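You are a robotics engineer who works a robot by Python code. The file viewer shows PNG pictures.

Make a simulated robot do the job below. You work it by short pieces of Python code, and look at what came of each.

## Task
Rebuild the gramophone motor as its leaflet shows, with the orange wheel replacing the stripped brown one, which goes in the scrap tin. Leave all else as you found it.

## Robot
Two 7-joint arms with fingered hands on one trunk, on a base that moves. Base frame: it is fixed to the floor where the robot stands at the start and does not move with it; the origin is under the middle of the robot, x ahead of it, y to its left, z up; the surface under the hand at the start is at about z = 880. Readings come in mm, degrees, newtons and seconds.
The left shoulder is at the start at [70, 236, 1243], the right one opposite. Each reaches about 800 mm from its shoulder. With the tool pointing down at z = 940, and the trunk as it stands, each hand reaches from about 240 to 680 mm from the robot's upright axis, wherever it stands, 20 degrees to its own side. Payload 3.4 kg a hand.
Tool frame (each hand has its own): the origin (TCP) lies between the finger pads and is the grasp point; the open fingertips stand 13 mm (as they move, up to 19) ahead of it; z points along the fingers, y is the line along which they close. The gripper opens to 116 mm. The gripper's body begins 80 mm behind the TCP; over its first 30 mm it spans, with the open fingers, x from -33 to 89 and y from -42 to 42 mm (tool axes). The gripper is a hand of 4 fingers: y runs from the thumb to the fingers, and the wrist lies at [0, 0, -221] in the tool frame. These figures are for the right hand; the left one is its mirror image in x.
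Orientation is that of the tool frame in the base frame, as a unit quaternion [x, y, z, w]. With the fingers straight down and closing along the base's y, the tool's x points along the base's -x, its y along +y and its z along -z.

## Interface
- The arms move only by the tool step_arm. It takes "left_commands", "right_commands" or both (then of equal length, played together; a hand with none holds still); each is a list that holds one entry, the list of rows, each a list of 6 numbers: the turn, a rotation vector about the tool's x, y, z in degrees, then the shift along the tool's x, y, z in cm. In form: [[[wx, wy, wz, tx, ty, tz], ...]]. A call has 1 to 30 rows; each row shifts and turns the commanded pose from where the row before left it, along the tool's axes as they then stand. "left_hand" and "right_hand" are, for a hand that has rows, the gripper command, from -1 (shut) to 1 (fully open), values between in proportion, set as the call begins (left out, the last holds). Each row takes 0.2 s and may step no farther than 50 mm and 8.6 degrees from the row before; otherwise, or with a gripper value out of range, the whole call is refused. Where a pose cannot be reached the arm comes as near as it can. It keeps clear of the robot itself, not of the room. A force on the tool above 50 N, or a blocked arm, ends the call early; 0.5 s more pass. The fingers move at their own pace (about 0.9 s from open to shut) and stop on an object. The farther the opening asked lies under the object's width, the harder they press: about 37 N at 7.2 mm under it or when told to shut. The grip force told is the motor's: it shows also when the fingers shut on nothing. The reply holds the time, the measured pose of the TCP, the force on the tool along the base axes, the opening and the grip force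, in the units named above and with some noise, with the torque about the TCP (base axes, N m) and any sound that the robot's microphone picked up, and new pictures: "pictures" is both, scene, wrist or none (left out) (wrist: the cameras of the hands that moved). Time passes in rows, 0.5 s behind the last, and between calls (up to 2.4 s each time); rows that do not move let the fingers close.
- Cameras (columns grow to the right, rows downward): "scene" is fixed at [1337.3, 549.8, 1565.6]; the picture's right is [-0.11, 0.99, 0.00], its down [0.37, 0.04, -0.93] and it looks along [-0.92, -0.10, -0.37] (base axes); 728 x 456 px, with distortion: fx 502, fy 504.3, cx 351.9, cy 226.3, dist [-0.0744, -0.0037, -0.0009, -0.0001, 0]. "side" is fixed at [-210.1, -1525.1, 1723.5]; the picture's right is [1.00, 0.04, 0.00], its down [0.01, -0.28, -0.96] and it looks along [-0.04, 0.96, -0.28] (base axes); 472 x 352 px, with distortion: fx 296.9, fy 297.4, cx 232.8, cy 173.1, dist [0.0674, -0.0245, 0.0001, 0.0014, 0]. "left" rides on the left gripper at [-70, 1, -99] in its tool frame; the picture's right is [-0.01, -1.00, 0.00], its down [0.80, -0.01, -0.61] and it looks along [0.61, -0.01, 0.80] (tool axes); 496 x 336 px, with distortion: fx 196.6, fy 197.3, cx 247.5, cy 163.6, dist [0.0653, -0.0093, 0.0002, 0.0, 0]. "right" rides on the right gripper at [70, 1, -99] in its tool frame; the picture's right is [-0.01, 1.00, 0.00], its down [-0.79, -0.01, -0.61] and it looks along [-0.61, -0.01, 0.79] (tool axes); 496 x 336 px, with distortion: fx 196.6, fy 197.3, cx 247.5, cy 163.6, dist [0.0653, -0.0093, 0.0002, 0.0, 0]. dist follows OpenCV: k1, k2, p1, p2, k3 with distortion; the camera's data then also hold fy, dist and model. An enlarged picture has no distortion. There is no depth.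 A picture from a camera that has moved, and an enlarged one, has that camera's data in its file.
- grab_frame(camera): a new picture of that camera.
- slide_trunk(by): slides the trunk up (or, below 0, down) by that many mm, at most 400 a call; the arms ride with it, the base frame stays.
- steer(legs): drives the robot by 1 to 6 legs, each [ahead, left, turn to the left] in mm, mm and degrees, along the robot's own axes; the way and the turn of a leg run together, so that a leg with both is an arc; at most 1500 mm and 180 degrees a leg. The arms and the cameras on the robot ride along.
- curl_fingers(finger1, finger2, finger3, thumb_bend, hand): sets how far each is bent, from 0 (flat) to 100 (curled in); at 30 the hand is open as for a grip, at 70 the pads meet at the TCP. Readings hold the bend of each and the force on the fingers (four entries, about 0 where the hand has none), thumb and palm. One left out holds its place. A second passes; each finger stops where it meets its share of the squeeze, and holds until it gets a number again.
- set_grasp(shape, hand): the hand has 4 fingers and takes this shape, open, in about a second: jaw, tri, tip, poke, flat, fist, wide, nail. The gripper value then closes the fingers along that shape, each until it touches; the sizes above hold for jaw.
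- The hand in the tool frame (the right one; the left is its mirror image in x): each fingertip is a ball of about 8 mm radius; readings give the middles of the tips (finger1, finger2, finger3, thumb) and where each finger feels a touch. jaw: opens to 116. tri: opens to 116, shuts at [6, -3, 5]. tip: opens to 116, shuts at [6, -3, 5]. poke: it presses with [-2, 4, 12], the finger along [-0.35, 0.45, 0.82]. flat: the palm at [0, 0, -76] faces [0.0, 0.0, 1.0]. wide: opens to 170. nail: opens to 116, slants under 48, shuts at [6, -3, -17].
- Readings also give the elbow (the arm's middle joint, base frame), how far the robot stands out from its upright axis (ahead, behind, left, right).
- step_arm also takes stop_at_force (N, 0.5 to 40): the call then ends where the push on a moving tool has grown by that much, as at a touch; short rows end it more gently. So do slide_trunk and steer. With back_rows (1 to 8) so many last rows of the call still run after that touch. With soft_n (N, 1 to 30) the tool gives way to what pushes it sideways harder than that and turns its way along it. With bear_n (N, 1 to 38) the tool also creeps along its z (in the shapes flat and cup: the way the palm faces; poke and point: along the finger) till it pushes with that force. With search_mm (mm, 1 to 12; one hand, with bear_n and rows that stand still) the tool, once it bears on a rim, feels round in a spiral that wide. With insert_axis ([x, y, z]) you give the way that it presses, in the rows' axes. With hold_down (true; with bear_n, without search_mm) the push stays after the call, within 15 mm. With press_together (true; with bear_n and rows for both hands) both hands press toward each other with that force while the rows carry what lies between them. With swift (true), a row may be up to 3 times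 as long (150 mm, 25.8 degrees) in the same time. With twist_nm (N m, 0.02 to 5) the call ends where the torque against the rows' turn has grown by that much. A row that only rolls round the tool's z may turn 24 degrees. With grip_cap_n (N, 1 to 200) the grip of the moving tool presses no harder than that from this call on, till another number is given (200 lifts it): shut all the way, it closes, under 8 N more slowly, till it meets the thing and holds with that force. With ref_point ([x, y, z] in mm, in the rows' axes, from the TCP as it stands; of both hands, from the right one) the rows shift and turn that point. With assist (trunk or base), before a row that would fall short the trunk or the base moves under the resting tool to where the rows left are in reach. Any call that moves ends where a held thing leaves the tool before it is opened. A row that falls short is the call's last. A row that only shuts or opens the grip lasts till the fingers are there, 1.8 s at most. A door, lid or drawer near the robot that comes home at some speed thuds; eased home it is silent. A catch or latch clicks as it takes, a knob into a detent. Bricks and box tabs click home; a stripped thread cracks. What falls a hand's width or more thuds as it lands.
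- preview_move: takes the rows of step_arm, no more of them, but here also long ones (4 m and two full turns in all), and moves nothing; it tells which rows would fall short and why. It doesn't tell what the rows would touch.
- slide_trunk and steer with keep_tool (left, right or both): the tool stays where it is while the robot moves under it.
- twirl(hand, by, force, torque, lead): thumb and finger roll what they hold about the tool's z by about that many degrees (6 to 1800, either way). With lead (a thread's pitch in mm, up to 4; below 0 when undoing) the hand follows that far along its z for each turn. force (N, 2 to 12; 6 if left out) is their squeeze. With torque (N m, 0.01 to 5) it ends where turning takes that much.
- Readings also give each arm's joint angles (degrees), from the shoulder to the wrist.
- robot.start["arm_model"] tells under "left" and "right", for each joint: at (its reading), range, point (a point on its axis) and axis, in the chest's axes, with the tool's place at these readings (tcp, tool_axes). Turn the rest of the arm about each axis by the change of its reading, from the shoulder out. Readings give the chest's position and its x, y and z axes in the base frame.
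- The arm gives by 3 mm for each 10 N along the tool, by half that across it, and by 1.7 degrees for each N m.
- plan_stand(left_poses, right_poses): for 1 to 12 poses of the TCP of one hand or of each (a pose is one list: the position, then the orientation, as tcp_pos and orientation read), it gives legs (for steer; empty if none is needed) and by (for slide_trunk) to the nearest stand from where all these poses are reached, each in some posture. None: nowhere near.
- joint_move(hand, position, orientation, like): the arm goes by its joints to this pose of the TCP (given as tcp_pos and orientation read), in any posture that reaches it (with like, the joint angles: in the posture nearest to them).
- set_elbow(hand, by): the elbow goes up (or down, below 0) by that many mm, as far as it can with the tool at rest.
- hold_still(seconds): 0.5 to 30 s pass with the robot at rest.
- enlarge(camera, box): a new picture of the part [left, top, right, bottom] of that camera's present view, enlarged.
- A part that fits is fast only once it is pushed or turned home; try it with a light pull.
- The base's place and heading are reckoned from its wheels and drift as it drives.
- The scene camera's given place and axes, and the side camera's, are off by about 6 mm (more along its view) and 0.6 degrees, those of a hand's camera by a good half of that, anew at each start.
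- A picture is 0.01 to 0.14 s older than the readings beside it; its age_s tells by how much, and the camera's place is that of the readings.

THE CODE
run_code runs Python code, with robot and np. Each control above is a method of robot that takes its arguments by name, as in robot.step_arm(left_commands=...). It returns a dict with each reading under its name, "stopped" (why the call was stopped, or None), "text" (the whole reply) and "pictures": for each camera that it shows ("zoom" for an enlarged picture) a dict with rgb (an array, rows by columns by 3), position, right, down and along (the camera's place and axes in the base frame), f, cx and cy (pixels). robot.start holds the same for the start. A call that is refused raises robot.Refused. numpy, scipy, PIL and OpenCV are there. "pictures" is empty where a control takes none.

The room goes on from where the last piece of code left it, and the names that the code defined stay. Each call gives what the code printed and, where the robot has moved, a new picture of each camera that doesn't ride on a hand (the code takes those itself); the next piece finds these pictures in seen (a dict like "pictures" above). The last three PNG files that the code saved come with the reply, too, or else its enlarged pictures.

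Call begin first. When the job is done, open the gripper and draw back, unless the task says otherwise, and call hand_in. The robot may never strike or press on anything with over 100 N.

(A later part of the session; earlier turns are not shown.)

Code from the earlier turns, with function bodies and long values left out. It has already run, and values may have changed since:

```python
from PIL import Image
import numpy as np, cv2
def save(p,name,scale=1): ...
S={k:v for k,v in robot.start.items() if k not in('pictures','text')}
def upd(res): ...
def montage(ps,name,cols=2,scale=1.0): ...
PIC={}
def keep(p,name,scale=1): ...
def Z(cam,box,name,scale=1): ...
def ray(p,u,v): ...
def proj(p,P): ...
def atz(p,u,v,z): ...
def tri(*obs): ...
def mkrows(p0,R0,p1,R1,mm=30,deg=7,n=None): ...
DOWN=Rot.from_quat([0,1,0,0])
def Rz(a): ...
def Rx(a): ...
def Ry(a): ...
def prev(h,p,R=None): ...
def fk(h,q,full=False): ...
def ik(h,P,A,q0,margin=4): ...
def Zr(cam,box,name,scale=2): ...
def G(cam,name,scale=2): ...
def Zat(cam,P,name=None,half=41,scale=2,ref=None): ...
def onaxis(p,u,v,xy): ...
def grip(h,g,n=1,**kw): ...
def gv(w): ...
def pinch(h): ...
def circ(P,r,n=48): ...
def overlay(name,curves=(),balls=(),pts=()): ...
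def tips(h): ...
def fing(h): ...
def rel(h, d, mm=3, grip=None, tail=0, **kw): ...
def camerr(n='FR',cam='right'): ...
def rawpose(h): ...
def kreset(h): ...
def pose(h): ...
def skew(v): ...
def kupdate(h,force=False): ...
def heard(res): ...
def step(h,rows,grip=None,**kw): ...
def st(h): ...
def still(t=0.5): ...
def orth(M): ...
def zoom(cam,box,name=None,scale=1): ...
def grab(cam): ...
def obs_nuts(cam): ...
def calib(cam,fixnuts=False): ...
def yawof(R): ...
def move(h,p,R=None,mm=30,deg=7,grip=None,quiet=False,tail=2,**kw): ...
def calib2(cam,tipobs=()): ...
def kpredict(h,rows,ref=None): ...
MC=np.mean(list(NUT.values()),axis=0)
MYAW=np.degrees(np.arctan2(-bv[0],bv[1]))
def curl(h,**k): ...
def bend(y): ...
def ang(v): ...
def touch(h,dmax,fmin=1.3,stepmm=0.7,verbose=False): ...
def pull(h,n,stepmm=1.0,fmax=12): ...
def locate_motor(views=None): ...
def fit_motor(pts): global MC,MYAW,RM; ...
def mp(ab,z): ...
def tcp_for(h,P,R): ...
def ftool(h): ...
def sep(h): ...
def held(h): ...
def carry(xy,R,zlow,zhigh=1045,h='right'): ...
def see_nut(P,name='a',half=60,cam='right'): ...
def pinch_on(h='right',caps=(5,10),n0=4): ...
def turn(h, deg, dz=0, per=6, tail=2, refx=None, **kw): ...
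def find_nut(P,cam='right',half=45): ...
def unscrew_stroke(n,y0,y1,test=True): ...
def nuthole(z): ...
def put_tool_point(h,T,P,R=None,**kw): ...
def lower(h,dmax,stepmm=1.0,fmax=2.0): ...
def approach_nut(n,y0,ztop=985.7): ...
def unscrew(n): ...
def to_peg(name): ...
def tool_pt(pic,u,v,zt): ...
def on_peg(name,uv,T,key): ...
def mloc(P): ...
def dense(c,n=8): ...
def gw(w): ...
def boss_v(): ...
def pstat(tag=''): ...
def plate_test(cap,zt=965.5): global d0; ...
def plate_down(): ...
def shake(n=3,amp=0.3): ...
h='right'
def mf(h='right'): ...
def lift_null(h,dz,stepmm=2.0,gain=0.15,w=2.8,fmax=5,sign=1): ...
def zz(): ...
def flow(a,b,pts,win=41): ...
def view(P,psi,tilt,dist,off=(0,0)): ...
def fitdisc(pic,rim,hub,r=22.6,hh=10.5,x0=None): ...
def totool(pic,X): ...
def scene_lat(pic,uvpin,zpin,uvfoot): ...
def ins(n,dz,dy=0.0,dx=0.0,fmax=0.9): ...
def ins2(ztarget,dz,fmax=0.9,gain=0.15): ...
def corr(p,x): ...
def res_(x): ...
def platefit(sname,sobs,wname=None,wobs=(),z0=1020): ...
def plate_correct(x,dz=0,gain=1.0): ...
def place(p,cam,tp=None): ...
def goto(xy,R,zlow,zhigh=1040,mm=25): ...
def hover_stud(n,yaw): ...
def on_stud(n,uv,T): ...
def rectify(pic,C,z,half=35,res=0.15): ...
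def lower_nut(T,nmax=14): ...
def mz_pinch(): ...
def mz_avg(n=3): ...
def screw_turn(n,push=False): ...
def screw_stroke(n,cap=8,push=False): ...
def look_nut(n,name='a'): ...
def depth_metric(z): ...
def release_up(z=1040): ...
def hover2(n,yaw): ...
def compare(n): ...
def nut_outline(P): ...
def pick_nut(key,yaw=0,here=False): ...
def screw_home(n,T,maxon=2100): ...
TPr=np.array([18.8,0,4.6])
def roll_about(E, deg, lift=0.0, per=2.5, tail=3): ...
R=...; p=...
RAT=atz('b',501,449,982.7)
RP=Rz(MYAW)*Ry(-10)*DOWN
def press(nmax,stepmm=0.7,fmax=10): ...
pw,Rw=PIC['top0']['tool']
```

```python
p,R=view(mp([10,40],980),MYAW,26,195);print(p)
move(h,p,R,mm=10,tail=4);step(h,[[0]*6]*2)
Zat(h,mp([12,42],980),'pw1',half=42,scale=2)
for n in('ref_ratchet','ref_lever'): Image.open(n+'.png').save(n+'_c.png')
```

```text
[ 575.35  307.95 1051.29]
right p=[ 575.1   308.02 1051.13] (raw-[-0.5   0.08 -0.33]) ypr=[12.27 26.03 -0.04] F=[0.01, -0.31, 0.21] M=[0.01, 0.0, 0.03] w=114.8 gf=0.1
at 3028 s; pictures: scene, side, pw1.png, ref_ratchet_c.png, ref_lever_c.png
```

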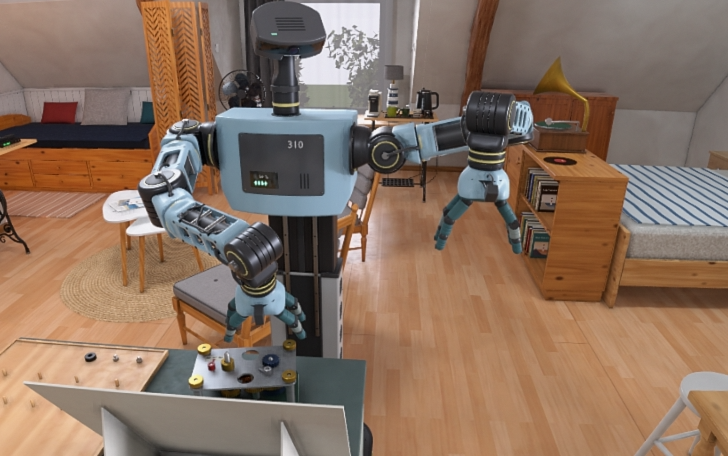

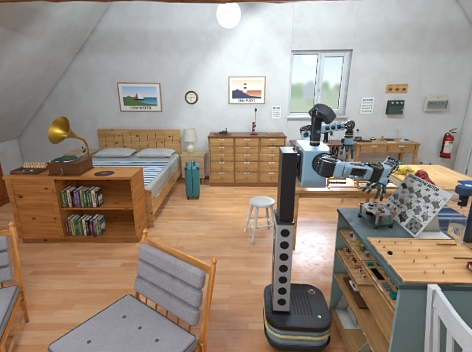

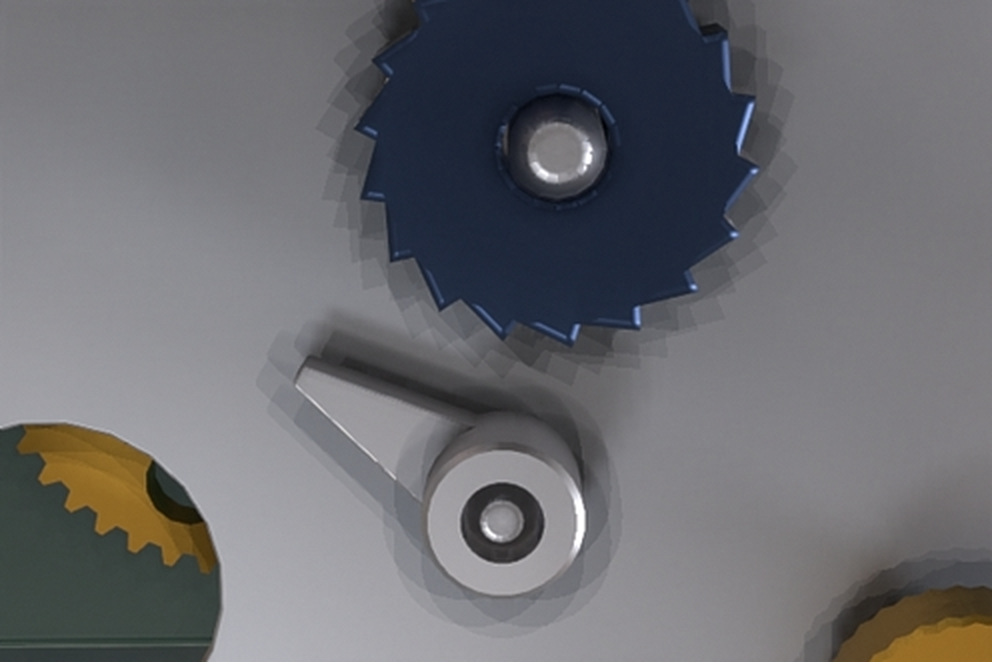

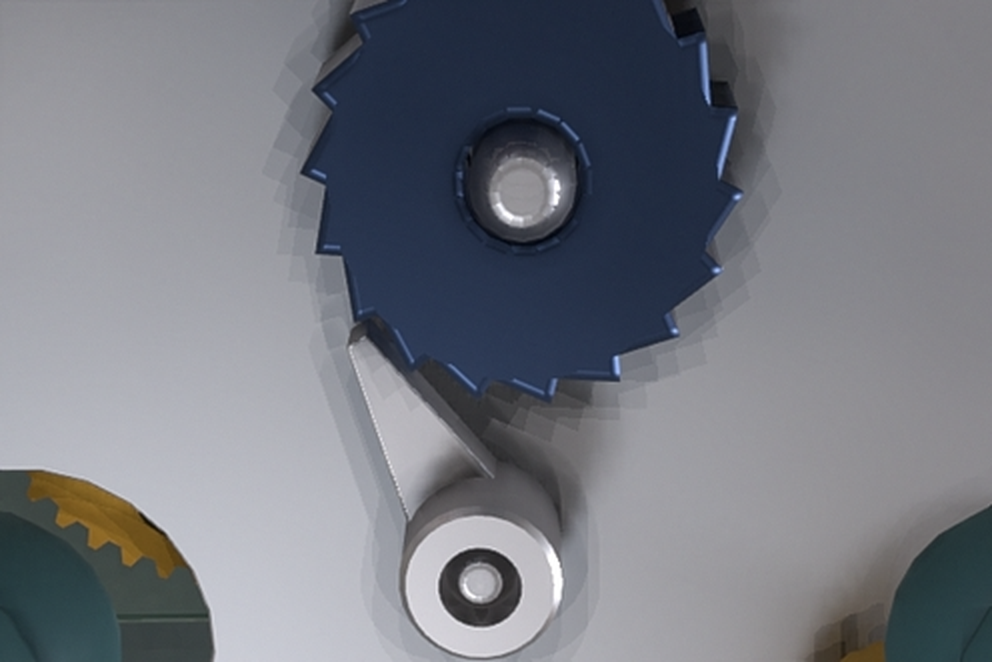

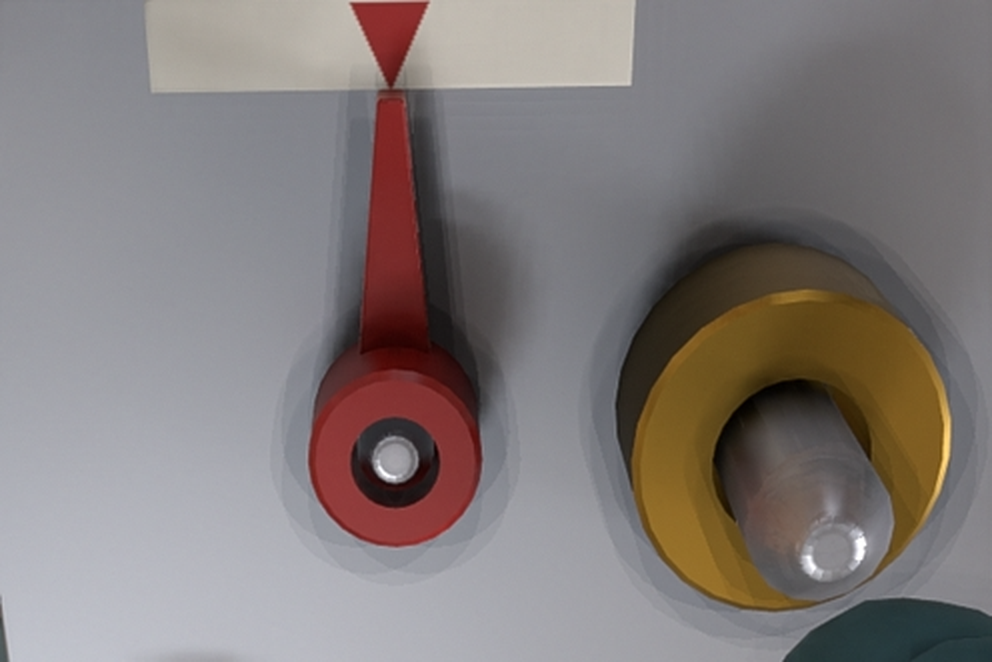

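```python
def ang(v): return np.degrees(np.arctan2(v[1],v[0]))
def pawl_ang(pic,hub,tip,arb):
    H=atz(pic,*hub,984.3);Tp=atz(pic,*tip,977);A=atz(pic,*arb,986)
    return H,(ang(Tp-H)-ang(A-H)+180)%360-180,np.linalg.norm((Tp-H)[:2]),np.linalg.norm((Tp-A)[:2])
print(pawl_ang('ref_ratchet',(481,587),(358,343),(521,190)))
PW,a_now,_,_=r_=pawl_ang('pw1',(503,522),(302,374),(559,153));print(r_)
y_s=MYAW+14;R=Rz(y_s)*DOWN
grip(h,gv(23),3)
move(h,tcp_for(h,[*PW[:2],1030],R),R,mm=8,tail=0,quiet=True)
move(h,tcp_for(h,[*PW[:2],996],R),R,mm=5,tail=4)
Zat(h,[*PW[:2],984],'a',half=60)
```

```text
(array([616.97, 312.25, 984.3 ]), np.float64(35.300466952709314), np.float64(20.197191439155755), np.float64(18.99756242274428))
(array([611.25, 317.54, 984.3 ]), np.float64(65.68449595999223), np.float64(20.161739892655596), np.float64(29.2509907457414))
right p=[ 627.61  325.65 1001.03] (raw-[-0.41 -0.15  0.07]) ypr=[26.29  0.    0.  ] F=[-0.23, 0.17, 0.18] M=[0.0, 0.05, 0.04] w=21.8 gf=0.1
at 3035 s; pictures: scene, side, a.png
```

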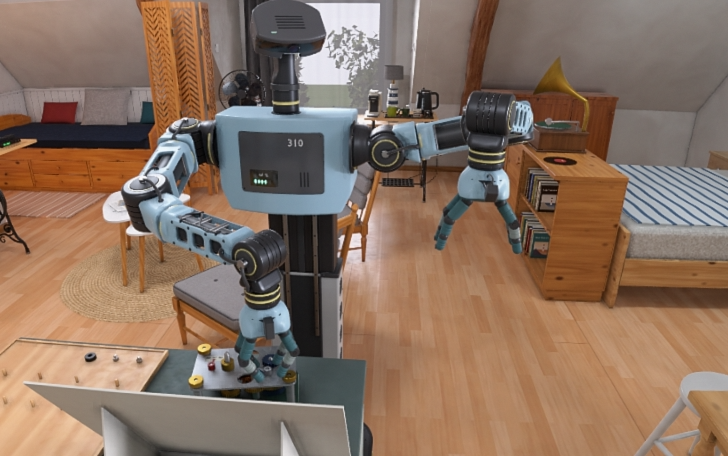

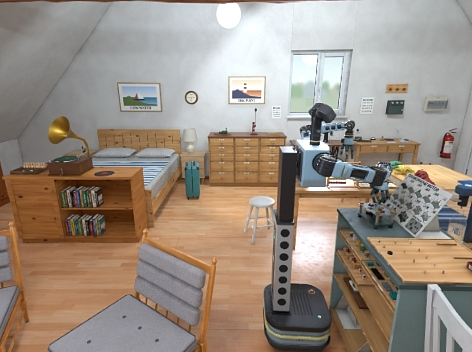

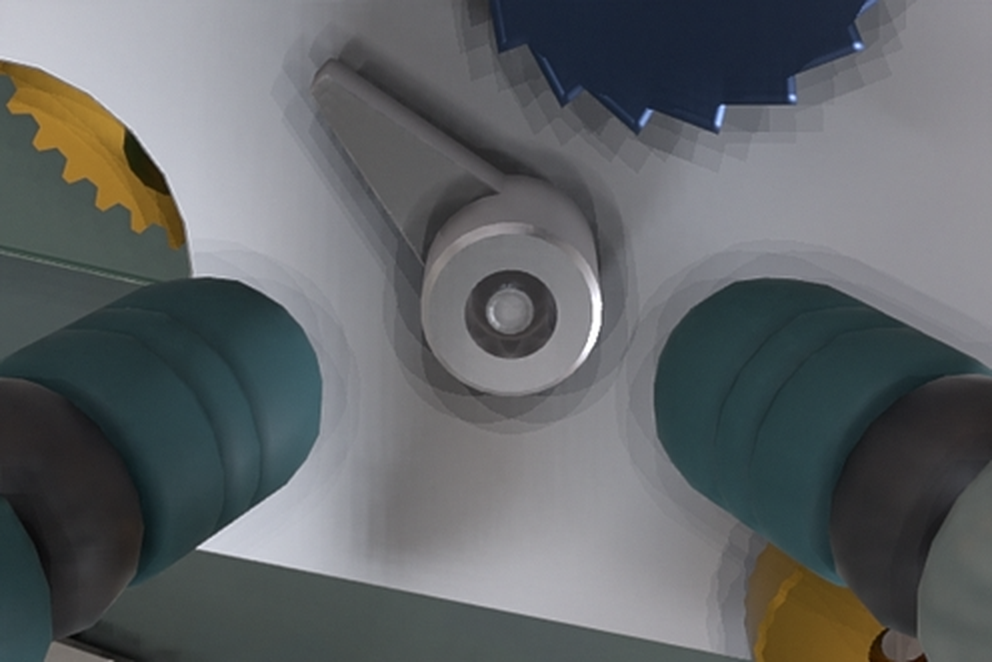

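```python
X=atz('a',511,313,984.3);print(X)
move(h,tcp_for(h,[*X[:2],985],R),R,mm=3,tail=3,stop_at_force=3,quiet=True)
Zat(h,[*PW[:2],984],'b',half=60)
move(h,tcp_for(h,[*X[:2],982.0],R),R,mm=1.5,tail=3)
pinch_on(h,caps=(5,),n0=6)
if held(h):
    turn(h,-15,per=3,tail=3,refx=18.5);print(st(h))
    turn(h,-15,per=3,tail=3,refx=18.5);print(st(h),fing(h))
Zat(h,mp([16,42],980),'a',half=60)
```

```text
[609.76 318.2  984.3 ]
right p=[627.68 325.77 997.28] (raw-[ 1.42 -0.37 -0.18]) ypr=[26.28 -0.   -0.01] F=[0.8, -2.2, 0.0] M=[-0.01, -0.01, -0.03] w=21.8 gf=0.2 STOP: stopped in row 5 (right hand): the force on the tool changed by as much as was asked; the commanded pose now l
right p=[626.43 326.44 987.03] (raw-[ 1.57 -1.44  5.37]) ypr=[26.27 -0.35  0.06] F=[3.51, -4.56, 16.44] M=[0.37, -0.08, -0.12] w=21.6 gf=0.1
pinch: Ftool [ 1.07 -1.92 -9.15] gf 5.1 sep 13.5 [0.0, 0.1, 0.0, 0.0, 0.1, 0.1] None
at 3041 s; pictures: scene, side, b.png, a.png
```

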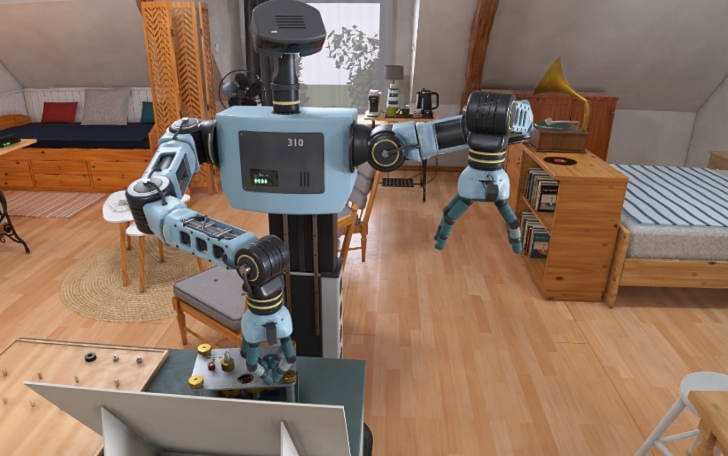

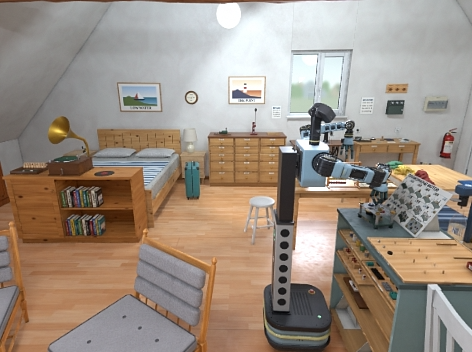

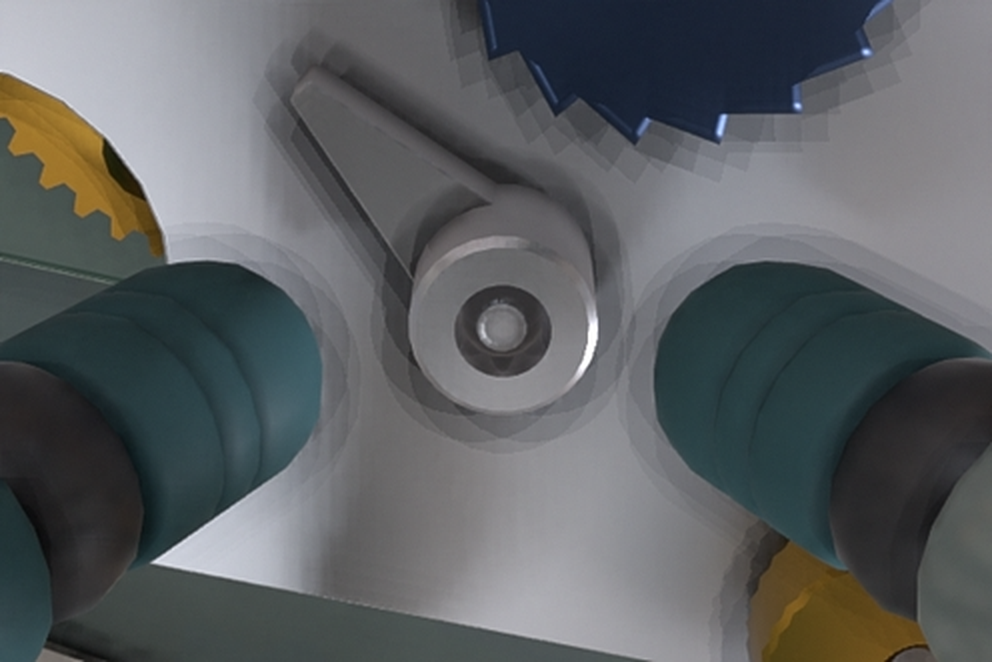

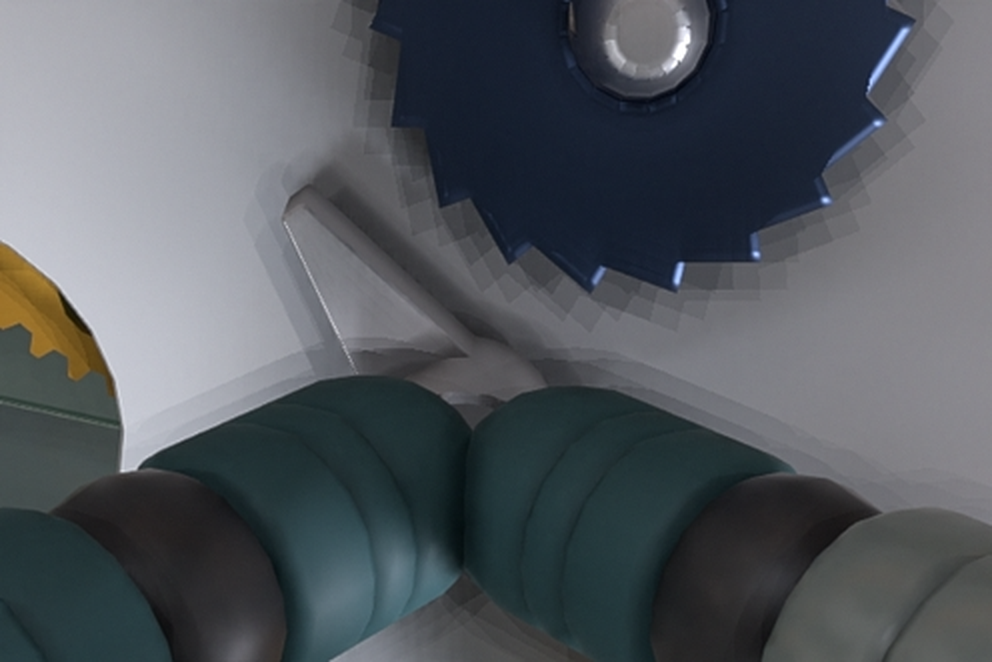

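```python
rel(h,[0,0,14],mm=2,tail=2);grip(h,gv(23),4);kreset(h);still(0.5);print(st(h))
R=Rz(y_s)*Ry(-22)*DOWN
put_tool_point(h,TPr,[*X[:2],999],R,mm=3,deg=3,tail=4)
res=put_tool_point(h,TPr,[*X[:2],990],R,mm=3,tail=4,stop_at_force=3)
Zat(h,[*PW[:2],984],'a',half=60)
Zat('scene',np.array([MC[0]+20,MC[1]+50,990]),'c',half=40,scale=1.4)
```

```text
right p=[626.  328.5 999.4] (raw-[ 0.   0.  -0.1]) ypr=[26.35  0.11  0.03] F=[-0.11, 0.4, -0.03] M=[-0.04, -0.01, 0.03] w=24.3 gf=0.0
right p=[ 623.93  324.3  1009.81] (raw-[ 0.07 -0.7  -0.41]) ypr=[ 26.16 -21.98   0.17] F=[0.15, -0.25, 0.13] M=[-0.04, -0.01, 0.0] w=24.4 gf=0.1
right p=[ 623.15  325.   1001.2 ] (raw-[-1.25 -0.3  -0.2 ]) ypr=[ 26.29 -22.     0.  ] F=[-0.04, -0.09, -0.21] M=[0.01, -0.01, -0.01] w=24.4 gf=0.0
at 3049 s; pictures: scene, side, a.png, c.png
```

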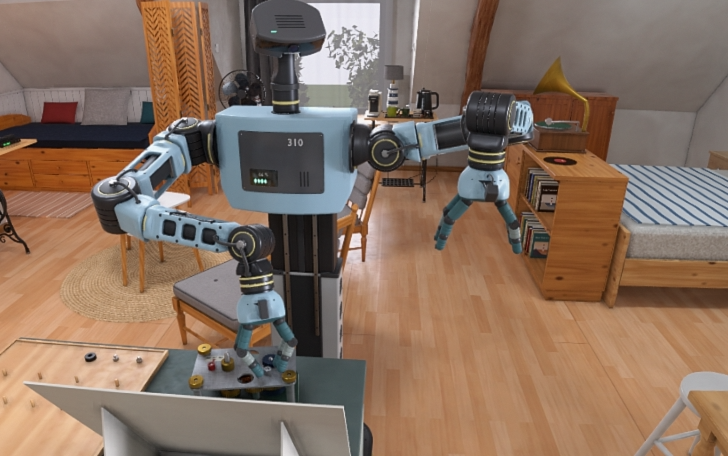

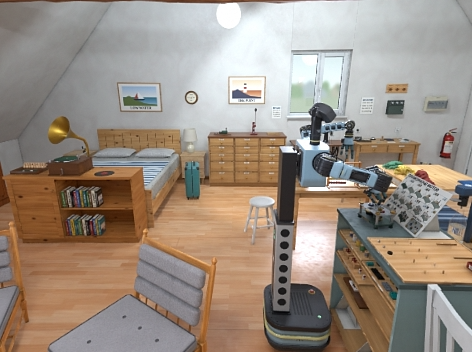

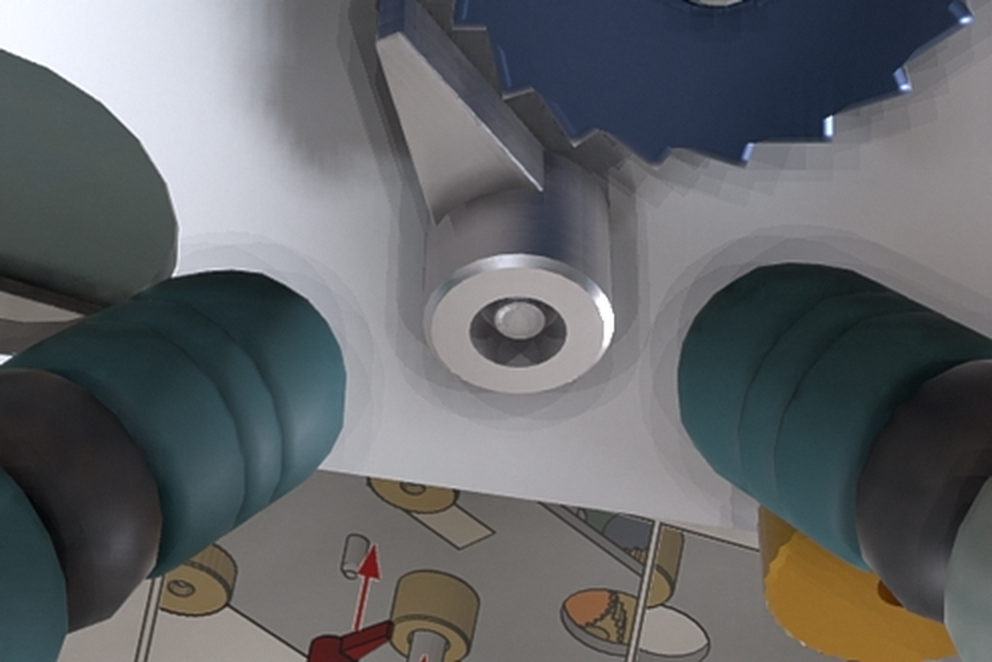

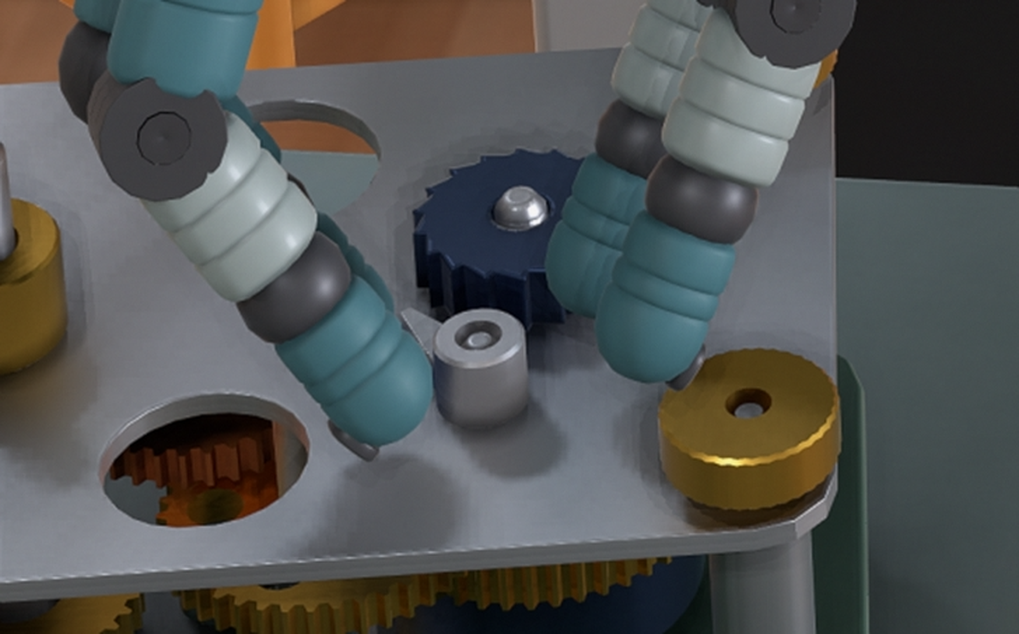

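```python
X=atz('a',518,333,984.3);Tp=atz('a',389,36,977);print(X,ang(Tp-X)-MYAW,np.linalg.norm((Tp-X)[:2]))
need=((-152)-(ang(Tp-X)-MYAW)+180)%360-180;print('need',need)
res=put_tool_point(h,TPr,[*X[:2],982.2],R,mm=2,tail=4,stop_at_force=3);assert not res['stopped']
pinch_on(h,caps=(5,),n0=6);assert held(h)
def yaw_about(deg,per=2.5):
    p,R=pose(h);Pn=p+R.apply(TPr);D=Rz(deg)
    return move(h,Pn+D.apply(p-Pn),D*R,mm=2,deg=per,tail=3)
yaw_about(need);print(fing(h))
Zat(h,mp([16,42],980),'a',half=60)
```

```text
[610.73 318.89 984.3 ] -143.54715957947053 20.267578584748684
need -8.45284042052947
right p=[624.75 325.57 993.36] (raw-[-0.15 -0.67 -0.36]) ypr=[ 26.29 -21.99  -0.01] F=[0.01, 0.2, -0.13] M=[0.04, -0.03, -0.02] w=24.4 gf=0.1
  [pose filter: reading is off by [ 0.35 -0.99  4.23] [ 0.1   0.12 -0.23] -> reset]
pinch: Ftool [-0.58  0.1  -2.01] gf 5.0 sep 13.3 [1.2, 0.1, 0.0, 0.1, 0.1, 0.0] [[20.5, 4.6, 8.5], None, None, None]
Traceback (most recent call last):
  File "code187", line 5, in <module>
    pinch_on(h,caps=(5,),n0=6);assert held(h)
                                      ~~~~^^^
AssertionError
at 3053 s; pictures: scene, side
```

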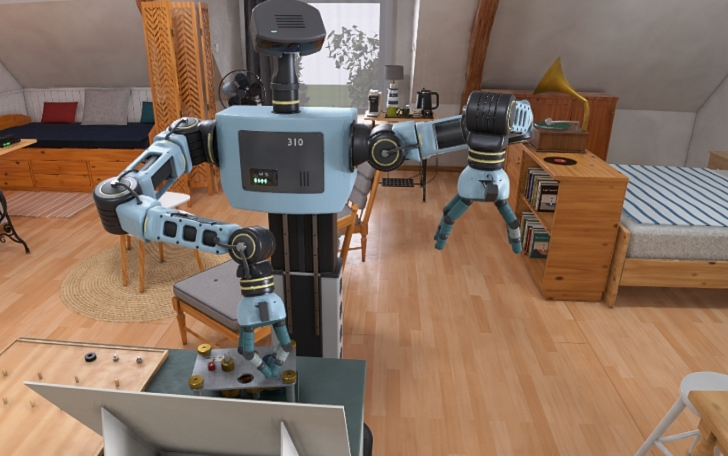

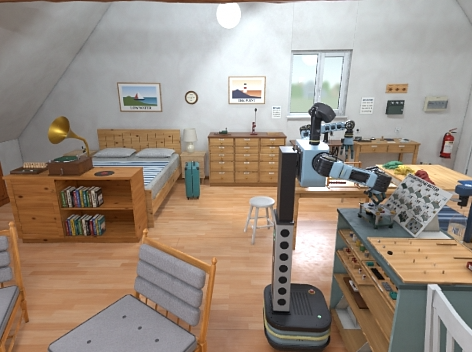

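```python
print(st(h),fing(h))
rel(h,[0,0,6],mm=2,tail=2);grip(h,gv(23),4);print(st(h),fing(h))
Zat(h,mp([20,42],980),'a',half=60)
Zat('scene',np.array([MC[0]+20,MC[1]+50,990]),'c',half=40,scale=1.4)
```

```text
right p=[625.1 324.8 998.7] (raw-[0. 0. 0.]) ypr=[ 26.   -21.94   0.15] F=[-0.23, -0.01, 2.08] M=[-0.2, 0.23, 0.0] w=4.2 gf=5.0 ff=[1.2, 0.1, 0.0, 0.1, 0.1, 0.0] tips=[[18.7, 6.1, 2.0], [-19.2, 6.3, 5.1], [-19.0, -4.4, 4.5], [18.2, -7.2, 2.0]]
  [pose filter: reading is off by [-0.5  1.1 -3.9] [ 0.01 -0.23  0.21] -> reset]
right p=[ 624.6  325.9 1000.8] (raw-[ 0.   0.  -0.2]) ypr=[ 26.25 -22.15   0.04] F=[0.16, -0.16, 0.03] M=[0.03, -0.01, 0.0] w=22.1 gf=0.1 ff=[0.0, 0.1, 0.0, 0.1, 0.1, 0.0] tips=[[18.7, 20.2, 4.7], [-19.5, 18.5, 5.4], [-19.6, -19.6, 5.0], [17.5, -19.7, 5.3]]
at 3056 s; pictures: scene, side, a.png, c.png
```

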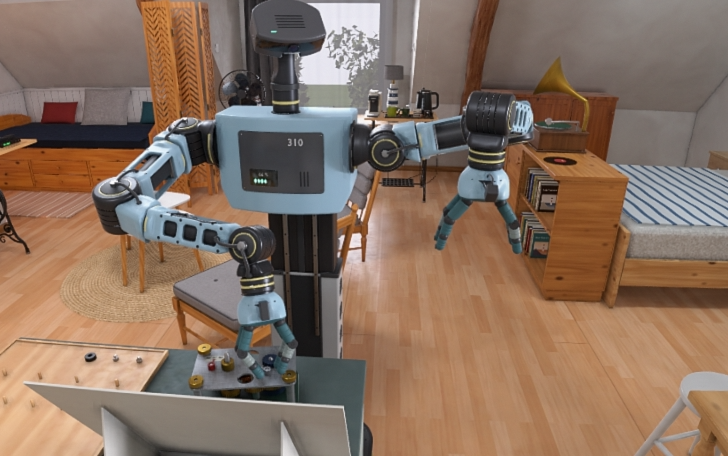

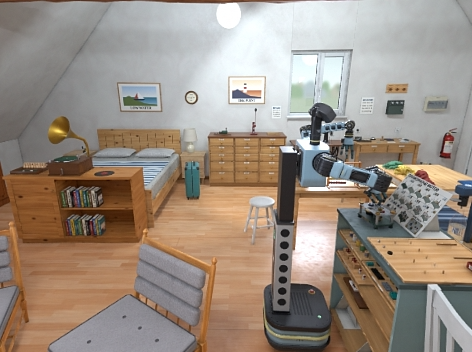

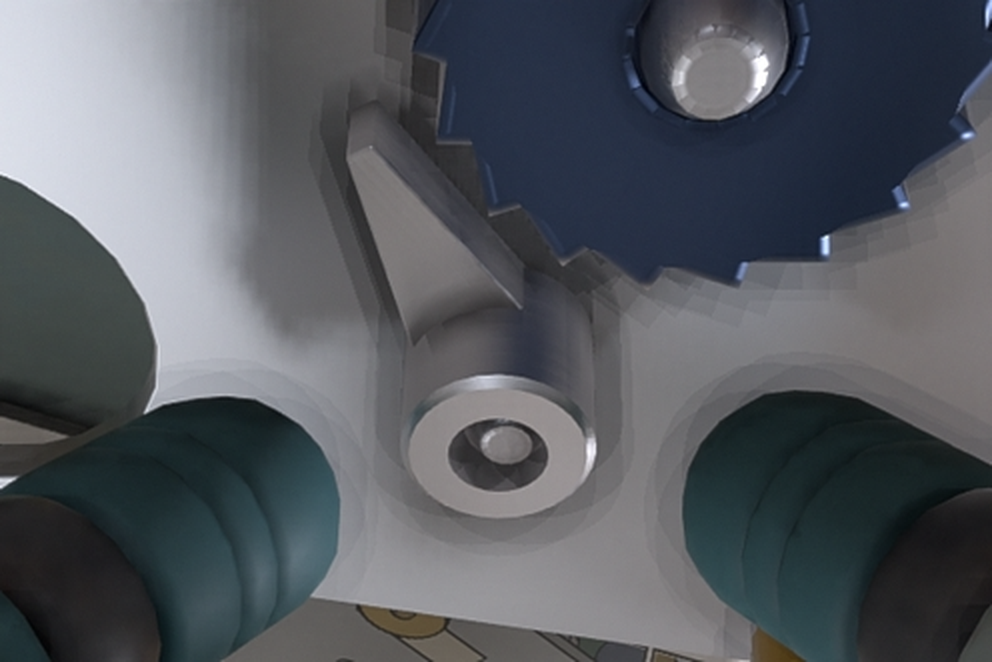

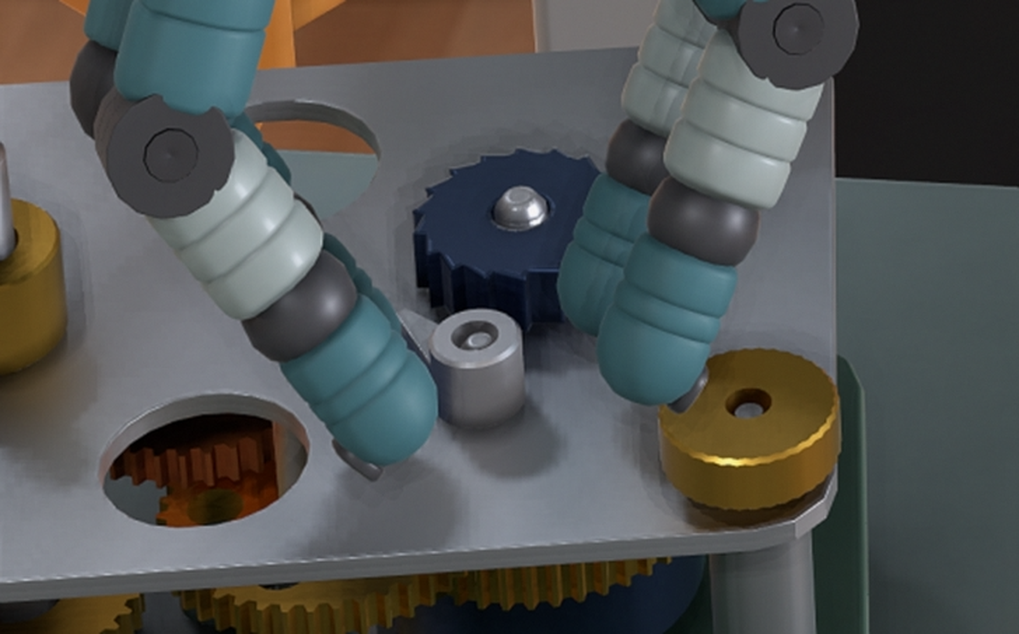

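```python
X=atz('a',499,455,984.3);Tp=atz('a',359,149,978);a_=ang(Tp-X);print(X,a_-MYAW)
R=Rz(MYAW-15)*Ry(-18)*DOWN
TH=np.array([18.5,-19.7,5.0])
ua=np.array([np.cos(np.radians(a_)),np.sin(np.radians(a_)),0]);un=np.array([-ua[1],ua[0],0])
P0=X+14.5*ua+14*un;print(mloc(P0))
rel(h,[0,0,8],mm=3)
put_tool_point(h,TH,[*P0[:2],997],R,mm=3,deg=4,tail=3,quiet=True)
res=put_tool_point(h,TH,[*P0[:2],984],R,mm=2,tail=4,stop_at_force=3);assert not res['stopped']
lower(h,2.2,0.75,fmax=0.9)
print(pose(h)[0]+pose(h)[1].apply(TH))
Zat(h,mp([16,38],978),'a',half=60)
```

```text
[611.46 318.65 984.3 ] -143.7973906361084
[24.2  23.86]
right p=[629.76 317.45 994.57] (raw-[1.04 0.05 0.23]) ypr=[ -2.71 -18.01  -0.  ] F=[0.06, 0.04, -0.03] M=[0.01, 0.0, -0.04] w=22.1 gf=0.0
(np.float64(994.1), [-0.1, -0.2, 0.1])
(np.float64(993.6), [0.0, -0.2, 0.2])
(np.float64(992.9), [-0.3, 0.3, 0.1])
(np.float64(992.4), [-0.2, -0.1, 0.3])
[612.76 298.38 981.9 ]
at 3066 s; pictures: scene, side, a.png
```

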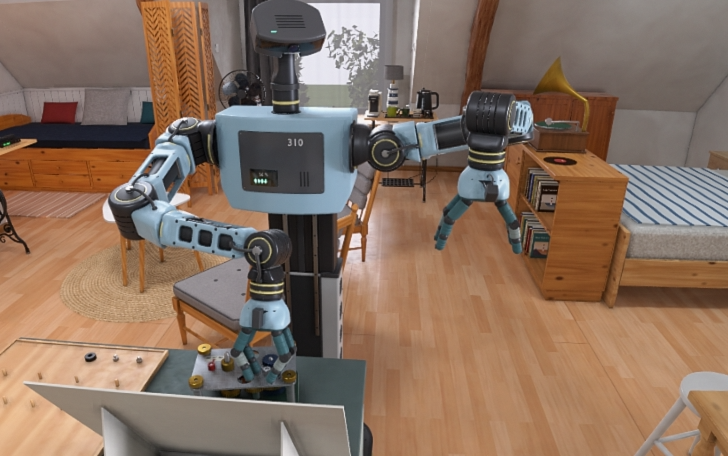

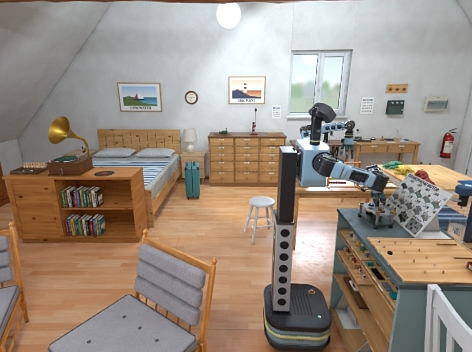

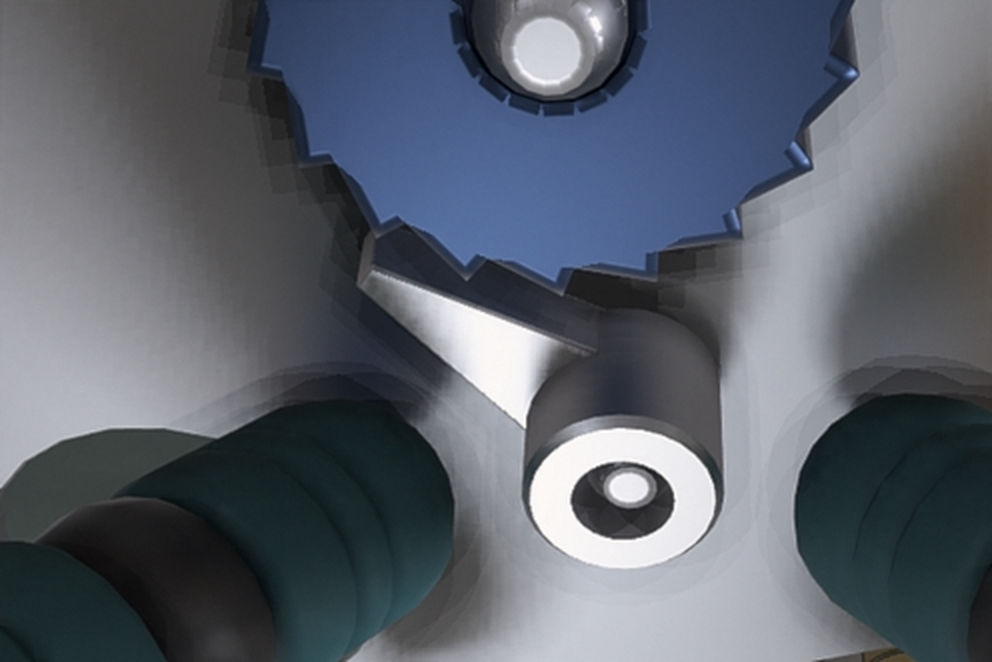

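```python
rel(h,-un*3+ua*0.5,mm=1,tail=3)
for i in range(8):
    rel(h,-un*0.7,tail=3);f=mf();print(i,f,round(f@un,2),S['right_finger forces'])
    if f@un>1.0 or S['right_finger forces'][4]>1.0: break
Zat(h,mp([16,38],978),'a',half=60)
rel(h,un*2.5,mm=1,tail=1);rel(h,[0,0,20],mm=3);rel(h,[0,0,30],mm=6,grip=1)
p,R=view(mp([10,40],980),MYAW,26,195)
move(h,p,R,mm=10,tail=4);step(h,[[0]*6]*2)
Zat(h,mp([12,42],980),'pw2',half=42,scale=2)
```

```text
0 [ 0.1   0.12 -0.33] -0.0 [0.1, 0.1, 0.0, 0.0, 0.0, 0.0]
1 [-0.05  0.08  0.47] -0.09 [0.0, 0.0, 0.0, 0.0, 0.0, 0.0]
2 [ 0.1  -0.11 -0.34] 0.15 [0.1, 0.0, 0.0, 0.0, 0.0, 0.0]
3 [-0.08 -0.02  0.17] -0.05 [0.0, 0.0, 0.0, 0.0, 0.1, 0.0]
4 [0.14 0.19 0.21] -0.02 [0.1, 0.1, 0.0, 0.0, 0.2, 0.1]
5 [-0.23 -0.04 -0.17] -0.15 [0.1, 0.0, 0.0, 0.0, 0.2, 0.0]
6 [0.32 0.04 0.22] 0.21 [0.0, 0.1, 0.0, 0.0, 0.2, 0.1]
7 [-0.1   0.8   0.25] -0.61 [0.0, 0.1, 0.0, 0.0, 0.1, 0.1]
right p=[ 575.61  307.84 1051.54] (raw-[ 0.29 -0.24  0.26]) ypr=[12.2  26.07  0.04] F=[0.06, -0.39, -0.13] M=[-0.03, -0.01, 0.02] w=115.2 gf=0.0
at 3081 s; pictures: scene, side, a.png, pw2.png
```

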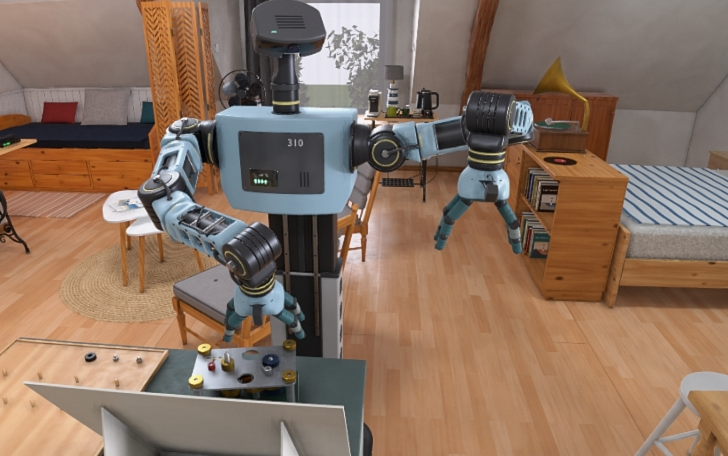

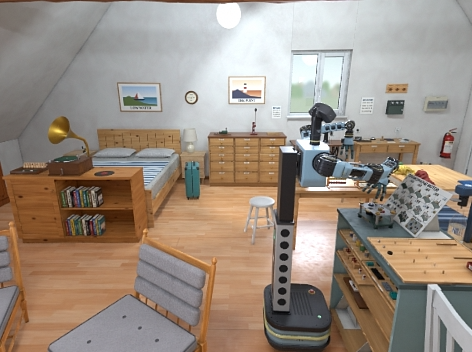

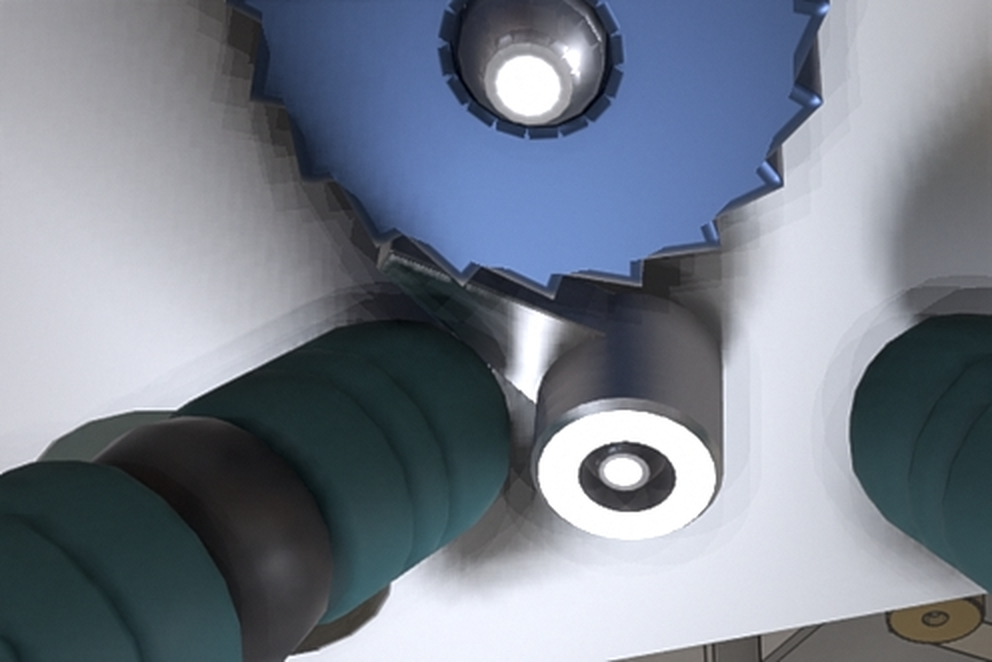

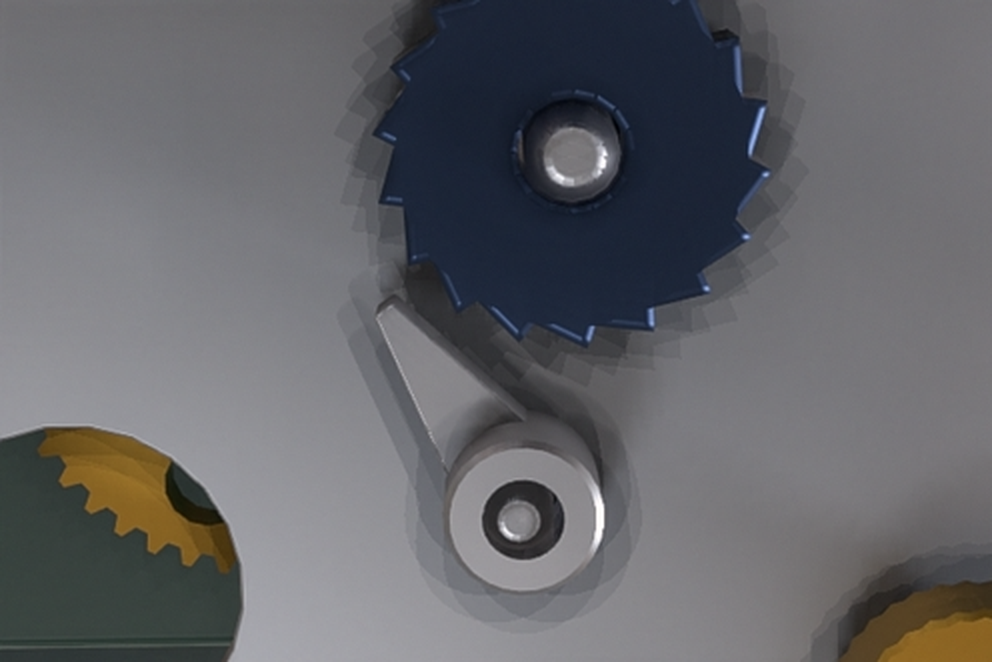

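```python
r_=pawl_ang('pw2',(523,519),(383,311),(575,156));print(r_)
X=r_[0];Tp=atz('pw2',383,311,978);a_=ang(Tp-X);print(a_-MYAW)
ua=np.array([np.cos(np.radians(a_)),np.sin(np.radians(a_)),0]);un=np.array([-ua[1],ua[0],0])
P0=X+16*ua+12*un
R=Rz(MYAW-18)*Ry(-18)*DOWN
grip(h,gv(23),4)
put_tool_point(h,TH,[*P0[:2],1020],R,mm=8,deg=5,tail=1,quiet=True)
put_tool_point(h,TH,[*P0[:2],996],R,mm=4,tail=3,quiet=True)
res=put_tool_point(h,TH,[*P0[:2],984],R,mm=2,tail=4,stop_at_force=3);assert not res['stopped']
lower(h,2.8,0.7,fmax=0.7)
print(pose(h)[0]+pose(h)[1].apply(TH))
Zat(h,mp([16,38],978),'a',half=60)
rel(h,-un*2,mm=1,tail=3)
for i in range(9):
    rel(h,-un*0.7,tail=3);f=mf();print(i,f,round(f@un,2),S['right_finger forces'])
    if f@un>1.2 or S['right_finger forces'][4]>1.0: break
Zat(h,mp([16,38],978),'b',half=60)
Zat('scene',np.array([MC[0]+20,MC[1]+50,990]),'c',half=30,scale=1.4)
```

```text
(array([610.99, 318.93, 984.3 ]), np.float64(43.79196802459077), np.float64(20.218561758532804), np.float64(21.565932004351918))
-144.93327051323456
right p=[626.77 317.08 994.85] (raw-[-0.37  0.12  0.95]) ypr=[ -5.71 -18.     0.  ] F=[-0.08, -0.14, -0.24] M=[0.0, -0.01, 0.02] w=22.6 gf=0.1
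(np.float64(993.8), [-0.2, -0.0, 0.3])
(np.float64(993.0), [-0.2, 0.3, 0.6])
(np.float64(992.3), [0.3, 0.4, 1.9])
[608.58 299.1  981.81]
0 [0.35 0.28 2.05] 0.07 [0.0, 0.1, 0.1, 0.0, 0.1, 0.0]
1 [0.42 0.71 2.2 ] -0.17 [0.1, 0.0, 0.0, 0.1, 0.0, 0.0]
2 [0.2  0.33 2.21] -0.08 [0.1, 0.1, 0.0, 0.0, 0.0, 0.0]
3 [0.94 0.27 2.55] 0.51 [0.0, 0.1, 0.1, 0.0, 0.0, 0.0]
4 [0.17 0.24 3.  ] -0.04 [0.1, 0.0, 0.1, 0.1, 0.0, 0.0]
5 [0.26 0.   2.53] 0.19 [0.1, 0.0, 0.0, 0.0, 0.1, 0.1]
6 [0.31 0.05 2.66] 0.19 [0.0, 0.1, 0.1, 0.0, 0.0, 0.0]
7 [ 0.14 -0.46  2.25] 0.41 [0.0, 0.0, 0.0, 0.1, 0.0, 0.0]
8 [-0.48 -0.22  1.81] -0.2 [0.0, 0.1, 0.1, 0.1, 0.0, 0.0]
at 3103 s; pictures: scene, side, a.png, b.png, c.png
```

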